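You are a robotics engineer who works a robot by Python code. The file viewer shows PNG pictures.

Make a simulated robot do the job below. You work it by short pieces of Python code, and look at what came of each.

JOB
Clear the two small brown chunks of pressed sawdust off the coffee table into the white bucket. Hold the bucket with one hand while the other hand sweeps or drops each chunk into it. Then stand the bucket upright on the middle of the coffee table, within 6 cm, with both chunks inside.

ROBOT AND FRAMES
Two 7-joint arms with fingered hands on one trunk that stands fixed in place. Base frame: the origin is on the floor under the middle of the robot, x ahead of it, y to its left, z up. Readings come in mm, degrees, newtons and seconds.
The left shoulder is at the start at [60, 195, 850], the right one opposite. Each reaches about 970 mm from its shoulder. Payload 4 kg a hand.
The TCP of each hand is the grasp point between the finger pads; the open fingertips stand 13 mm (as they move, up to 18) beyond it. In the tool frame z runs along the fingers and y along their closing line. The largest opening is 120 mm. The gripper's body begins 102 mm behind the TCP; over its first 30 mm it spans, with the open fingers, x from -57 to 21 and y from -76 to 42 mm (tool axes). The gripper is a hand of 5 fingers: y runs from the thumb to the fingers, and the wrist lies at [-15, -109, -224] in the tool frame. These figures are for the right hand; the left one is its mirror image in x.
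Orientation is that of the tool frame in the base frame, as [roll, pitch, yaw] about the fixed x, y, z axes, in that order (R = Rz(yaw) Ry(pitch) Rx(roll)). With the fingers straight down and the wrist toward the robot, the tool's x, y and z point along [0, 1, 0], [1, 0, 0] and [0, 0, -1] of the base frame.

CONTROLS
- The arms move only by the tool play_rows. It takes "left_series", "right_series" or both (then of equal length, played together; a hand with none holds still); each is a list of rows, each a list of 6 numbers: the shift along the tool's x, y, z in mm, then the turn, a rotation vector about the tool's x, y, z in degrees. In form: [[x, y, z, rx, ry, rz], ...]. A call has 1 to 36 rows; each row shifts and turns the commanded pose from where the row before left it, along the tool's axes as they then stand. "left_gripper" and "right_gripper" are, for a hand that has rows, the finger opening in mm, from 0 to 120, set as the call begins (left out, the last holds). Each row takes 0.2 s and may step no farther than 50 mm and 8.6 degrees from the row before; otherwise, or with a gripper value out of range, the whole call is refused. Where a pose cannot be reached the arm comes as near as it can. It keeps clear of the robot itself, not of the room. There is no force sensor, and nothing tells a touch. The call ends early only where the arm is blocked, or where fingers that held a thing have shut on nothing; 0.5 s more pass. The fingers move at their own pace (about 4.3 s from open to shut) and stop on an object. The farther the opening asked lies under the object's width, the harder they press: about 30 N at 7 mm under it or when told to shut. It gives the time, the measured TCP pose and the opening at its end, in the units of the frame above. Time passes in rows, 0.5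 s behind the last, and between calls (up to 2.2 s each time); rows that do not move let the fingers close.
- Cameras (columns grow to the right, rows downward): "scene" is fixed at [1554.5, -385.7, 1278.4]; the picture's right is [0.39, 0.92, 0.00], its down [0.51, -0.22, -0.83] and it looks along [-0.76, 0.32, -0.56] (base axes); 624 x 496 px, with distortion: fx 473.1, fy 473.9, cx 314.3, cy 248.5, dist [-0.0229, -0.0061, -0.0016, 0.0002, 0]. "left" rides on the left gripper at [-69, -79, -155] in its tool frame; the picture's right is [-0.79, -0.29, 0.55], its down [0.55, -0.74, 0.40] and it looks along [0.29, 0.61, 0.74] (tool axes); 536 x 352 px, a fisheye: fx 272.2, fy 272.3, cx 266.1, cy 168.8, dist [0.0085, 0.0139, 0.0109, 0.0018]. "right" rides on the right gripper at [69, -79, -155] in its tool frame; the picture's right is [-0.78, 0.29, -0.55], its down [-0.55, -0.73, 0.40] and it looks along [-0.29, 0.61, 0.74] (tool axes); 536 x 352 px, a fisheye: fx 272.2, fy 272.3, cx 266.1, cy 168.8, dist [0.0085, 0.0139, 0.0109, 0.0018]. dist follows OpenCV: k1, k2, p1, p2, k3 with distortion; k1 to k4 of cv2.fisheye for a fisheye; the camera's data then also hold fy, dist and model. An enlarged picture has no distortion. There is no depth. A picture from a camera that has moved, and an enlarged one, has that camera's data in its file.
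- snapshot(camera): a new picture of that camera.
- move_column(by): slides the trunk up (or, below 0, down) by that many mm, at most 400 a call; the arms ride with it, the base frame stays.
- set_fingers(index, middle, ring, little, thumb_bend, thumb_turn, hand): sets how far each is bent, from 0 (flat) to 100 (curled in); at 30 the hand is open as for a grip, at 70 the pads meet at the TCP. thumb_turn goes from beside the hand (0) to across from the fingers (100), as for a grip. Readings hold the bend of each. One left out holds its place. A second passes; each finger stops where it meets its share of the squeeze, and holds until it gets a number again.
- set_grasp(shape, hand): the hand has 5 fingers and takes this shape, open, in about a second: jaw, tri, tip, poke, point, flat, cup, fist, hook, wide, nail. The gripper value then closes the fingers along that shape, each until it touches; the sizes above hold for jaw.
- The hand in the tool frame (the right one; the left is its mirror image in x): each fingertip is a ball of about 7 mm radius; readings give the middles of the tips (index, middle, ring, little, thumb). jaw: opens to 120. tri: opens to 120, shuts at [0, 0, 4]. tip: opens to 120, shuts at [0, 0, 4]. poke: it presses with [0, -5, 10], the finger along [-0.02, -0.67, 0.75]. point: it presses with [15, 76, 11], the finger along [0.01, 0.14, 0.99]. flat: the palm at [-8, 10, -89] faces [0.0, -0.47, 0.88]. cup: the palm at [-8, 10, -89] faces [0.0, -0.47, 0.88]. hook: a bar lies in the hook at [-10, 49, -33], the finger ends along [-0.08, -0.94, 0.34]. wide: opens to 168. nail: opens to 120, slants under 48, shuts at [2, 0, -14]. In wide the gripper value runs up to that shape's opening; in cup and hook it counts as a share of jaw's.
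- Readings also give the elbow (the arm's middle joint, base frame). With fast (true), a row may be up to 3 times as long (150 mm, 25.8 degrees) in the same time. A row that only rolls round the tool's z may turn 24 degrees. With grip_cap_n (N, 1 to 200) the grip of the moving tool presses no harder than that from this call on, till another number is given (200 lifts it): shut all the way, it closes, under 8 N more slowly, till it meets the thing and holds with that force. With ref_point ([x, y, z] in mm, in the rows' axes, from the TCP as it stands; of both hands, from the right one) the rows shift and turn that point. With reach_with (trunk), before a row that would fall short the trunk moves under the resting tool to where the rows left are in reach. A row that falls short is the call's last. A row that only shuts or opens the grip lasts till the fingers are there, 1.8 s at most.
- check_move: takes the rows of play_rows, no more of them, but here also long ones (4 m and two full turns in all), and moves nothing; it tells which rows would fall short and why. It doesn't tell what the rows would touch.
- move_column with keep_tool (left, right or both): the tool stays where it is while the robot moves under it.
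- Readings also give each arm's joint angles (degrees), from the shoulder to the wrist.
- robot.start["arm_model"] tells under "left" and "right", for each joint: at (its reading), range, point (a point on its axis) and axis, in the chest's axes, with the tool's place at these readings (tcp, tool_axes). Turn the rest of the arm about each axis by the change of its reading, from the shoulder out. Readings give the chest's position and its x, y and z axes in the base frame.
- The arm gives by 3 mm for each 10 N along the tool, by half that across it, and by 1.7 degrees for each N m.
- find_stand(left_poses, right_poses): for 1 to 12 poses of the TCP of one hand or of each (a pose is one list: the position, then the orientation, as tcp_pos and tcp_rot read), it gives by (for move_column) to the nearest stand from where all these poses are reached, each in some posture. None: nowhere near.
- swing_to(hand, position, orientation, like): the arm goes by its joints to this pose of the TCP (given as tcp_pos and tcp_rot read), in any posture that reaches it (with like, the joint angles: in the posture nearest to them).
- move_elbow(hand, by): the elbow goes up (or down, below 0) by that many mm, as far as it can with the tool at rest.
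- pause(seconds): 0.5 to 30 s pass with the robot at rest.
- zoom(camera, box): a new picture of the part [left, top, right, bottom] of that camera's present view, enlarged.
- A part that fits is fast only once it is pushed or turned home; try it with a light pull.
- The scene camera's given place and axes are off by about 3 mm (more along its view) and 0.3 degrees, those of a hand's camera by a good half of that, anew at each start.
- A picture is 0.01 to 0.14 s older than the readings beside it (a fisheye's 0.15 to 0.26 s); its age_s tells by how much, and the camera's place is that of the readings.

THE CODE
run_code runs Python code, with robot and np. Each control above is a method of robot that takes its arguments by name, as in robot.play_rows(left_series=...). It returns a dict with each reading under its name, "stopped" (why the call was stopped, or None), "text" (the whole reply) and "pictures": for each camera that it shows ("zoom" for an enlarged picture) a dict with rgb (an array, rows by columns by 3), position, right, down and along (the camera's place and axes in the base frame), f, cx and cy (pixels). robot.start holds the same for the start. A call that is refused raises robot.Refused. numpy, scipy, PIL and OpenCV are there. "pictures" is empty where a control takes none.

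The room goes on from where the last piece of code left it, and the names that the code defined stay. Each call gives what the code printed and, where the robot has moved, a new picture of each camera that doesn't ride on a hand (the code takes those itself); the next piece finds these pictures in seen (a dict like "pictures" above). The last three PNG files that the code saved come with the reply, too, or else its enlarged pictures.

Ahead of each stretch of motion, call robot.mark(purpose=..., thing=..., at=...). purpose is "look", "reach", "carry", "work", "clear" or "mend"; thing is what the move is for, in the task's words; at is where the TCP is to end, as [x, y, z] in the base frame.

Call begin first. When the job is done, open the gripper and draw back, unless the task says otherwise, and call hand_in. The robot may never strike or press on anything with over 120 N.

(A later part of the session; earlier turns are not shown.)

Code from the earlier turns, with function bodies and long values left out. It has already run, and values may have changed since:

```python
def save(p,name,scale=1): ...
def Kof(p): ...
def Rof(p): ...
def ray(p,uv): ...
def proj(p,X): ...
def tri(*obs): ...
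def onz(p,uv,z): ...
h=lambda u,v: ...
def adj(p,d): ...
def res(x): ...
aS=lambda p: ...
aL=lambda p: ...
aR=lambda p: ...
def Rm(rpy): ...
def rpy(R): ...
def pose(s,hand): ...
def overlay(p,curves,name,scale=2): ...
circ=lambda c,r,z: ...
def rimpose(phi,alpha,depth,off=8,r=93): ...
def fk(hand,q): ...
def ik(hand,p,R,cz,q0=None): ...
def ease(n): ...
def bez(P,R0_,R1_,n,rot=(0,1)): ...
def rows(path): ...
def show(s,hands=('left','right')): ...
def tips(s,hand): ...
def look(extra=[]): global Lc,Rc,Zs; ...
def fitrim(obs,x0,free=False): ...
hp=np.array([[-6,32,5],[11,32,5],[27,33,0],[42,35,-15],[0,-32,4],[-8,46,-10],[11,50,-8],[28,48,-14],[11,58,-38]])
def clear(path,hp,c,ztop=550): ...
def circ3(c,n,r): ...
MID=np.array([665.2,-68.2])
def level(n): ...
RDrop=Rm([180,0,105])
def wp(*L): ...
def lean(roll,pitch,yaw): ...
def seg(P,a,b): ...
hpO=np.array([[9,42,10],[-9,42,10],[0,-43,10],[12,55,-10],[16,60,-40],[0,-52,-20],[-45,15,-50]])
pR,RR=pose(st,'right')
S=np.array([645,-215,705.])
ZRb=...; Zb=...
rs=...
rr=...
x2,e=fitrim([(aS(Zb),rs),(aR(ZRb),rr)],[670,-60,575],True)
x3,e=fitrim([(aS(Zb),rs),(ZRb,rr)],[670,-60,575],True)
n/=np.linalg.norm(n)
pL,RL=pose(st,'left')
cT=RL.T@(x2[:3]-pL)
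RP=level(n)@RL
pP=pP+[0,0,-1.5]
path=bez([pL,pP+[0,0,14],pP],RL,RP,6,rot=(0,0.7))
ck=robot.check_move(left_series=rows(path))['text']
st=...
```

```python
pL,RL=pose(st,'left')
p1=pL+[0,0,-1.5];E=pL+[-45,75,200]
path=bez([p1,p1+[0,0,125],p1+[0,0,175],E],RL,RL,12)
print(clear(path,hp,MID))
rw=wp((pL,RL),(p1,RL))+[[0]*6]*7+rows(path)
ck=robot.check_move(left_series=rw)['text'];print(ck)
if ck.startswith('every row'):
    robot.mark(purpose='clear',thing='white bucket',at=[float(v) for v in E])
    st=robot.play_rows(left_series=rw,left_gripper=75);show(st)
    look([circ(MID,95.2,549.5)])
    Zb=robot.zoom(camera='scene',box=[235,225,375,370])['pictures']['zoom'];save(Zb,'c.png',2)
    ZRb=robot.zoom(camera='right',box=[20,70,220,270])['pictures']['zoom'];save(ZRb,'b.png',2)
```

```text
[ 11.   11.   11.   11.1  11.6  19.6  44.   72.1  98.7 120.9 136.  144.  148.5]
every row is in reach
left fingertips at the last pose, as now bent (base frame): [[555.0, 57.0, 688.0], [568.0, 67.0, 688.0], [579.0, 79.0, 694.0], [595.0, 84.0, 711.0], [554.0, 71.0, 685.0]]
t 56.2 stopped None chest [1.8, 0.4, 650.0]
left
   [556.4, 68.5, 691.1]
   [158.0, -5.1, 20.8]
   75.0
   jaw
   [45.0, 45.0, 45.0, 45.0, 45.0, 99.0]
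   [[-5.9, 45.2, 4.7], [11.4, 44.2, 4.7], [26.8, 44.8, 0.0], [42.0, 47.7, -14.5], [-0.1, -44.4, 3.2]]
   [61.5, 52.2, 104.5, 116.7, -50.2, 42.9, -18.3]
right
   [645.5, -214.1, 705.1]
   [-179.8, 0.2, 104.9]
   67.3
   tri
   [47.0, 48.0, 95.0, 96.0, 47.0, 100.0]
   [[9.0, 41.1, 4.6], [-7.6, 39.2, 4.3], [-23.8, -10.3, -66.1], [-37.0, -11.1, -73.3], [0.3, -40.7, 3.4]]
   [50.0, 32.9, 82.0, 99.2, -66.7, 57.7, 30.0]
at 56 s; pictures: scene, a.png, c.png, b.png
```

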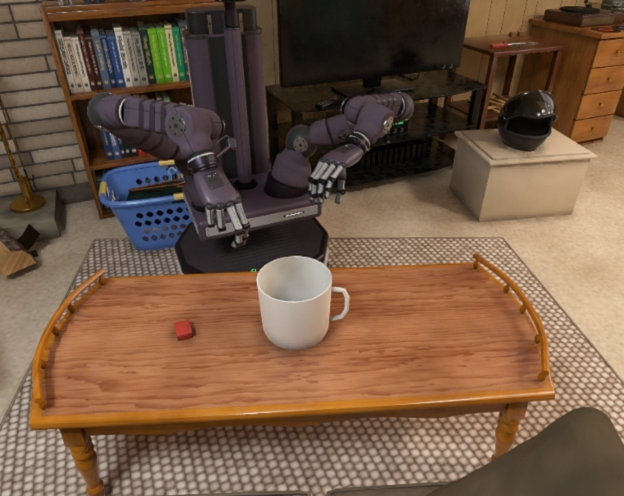

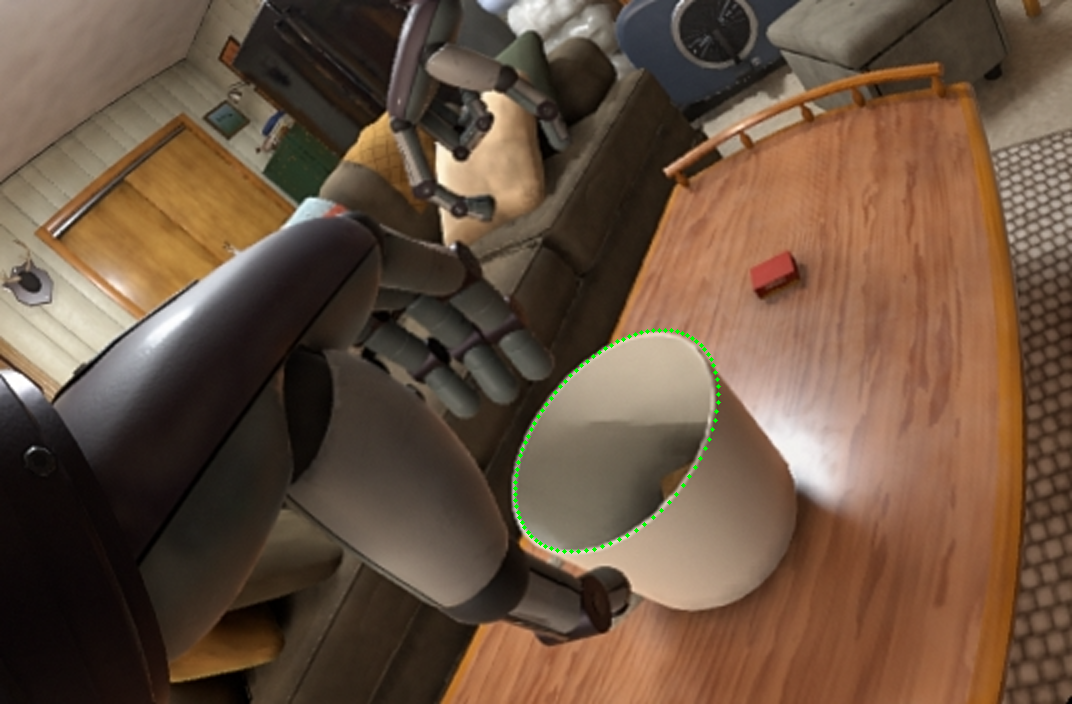

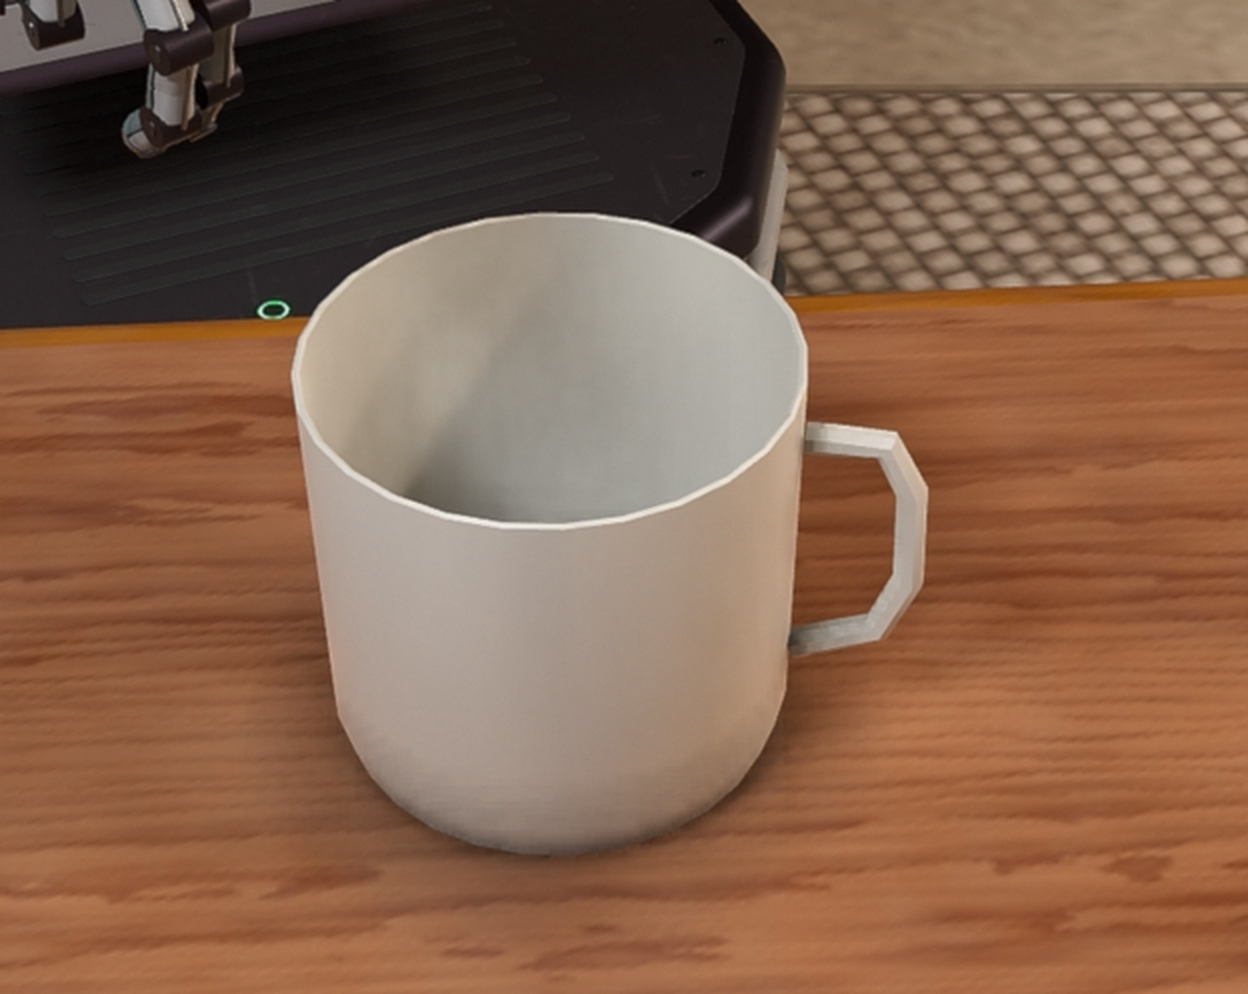

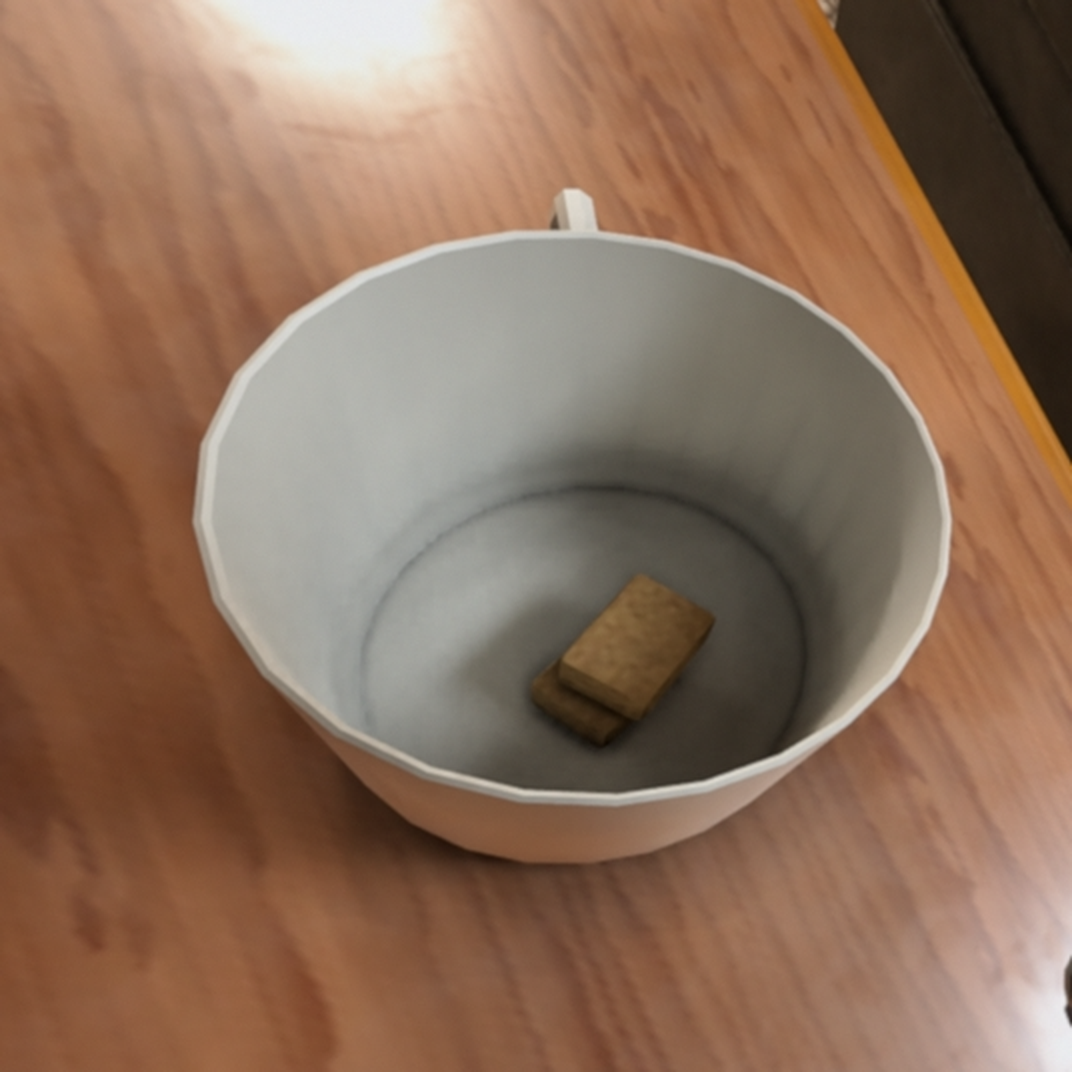

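```python
rs=[h(*q) for q in [(291,377),(298,340),(318,305),(348,274),(389,248),(436,229),(490,217),(543,212),(600,214),(655,223),(705,239),(747,261),(779,288),(800,318),(808,351),(806,387),(792,422),(767,455),(730,482),(681,506),(625,523),(564,530),(502,529),(443,519),(388,499),(344,474),(312,444),(295,411)]]
rr=[h(*q) for q in [(193,520),(201,446),(234,374),(290,315),(358,272),(435,245),(515,230),(596,231),(670,242),(737,263),(795,291),(847,326),(888,367),(920,413),(942,463),(952,520),(946,578),(929,630),(897,679),(850,727),(790,765),(713,792),(625,805),(526,802),(425,780),(333,736),(258,674),(211,599)]]
x2,e=fitrim([(aS(Zb),rs),(aR(ZRb),rr)],[665,-68,550],True);print(x2[:3],np.degrees(x2[3:]),e,'off middle',np.linalg.norm(x2[:2]-MID))
```

```text
[665.3 -67.3 550.4] [ 0.2 -0.3] 0.35476699030997555 off middle 0.9425225035785971
at 56 s; pictures: none, as the robot has not moved
```

Request:
hand_in()

```text
Handed in.
```

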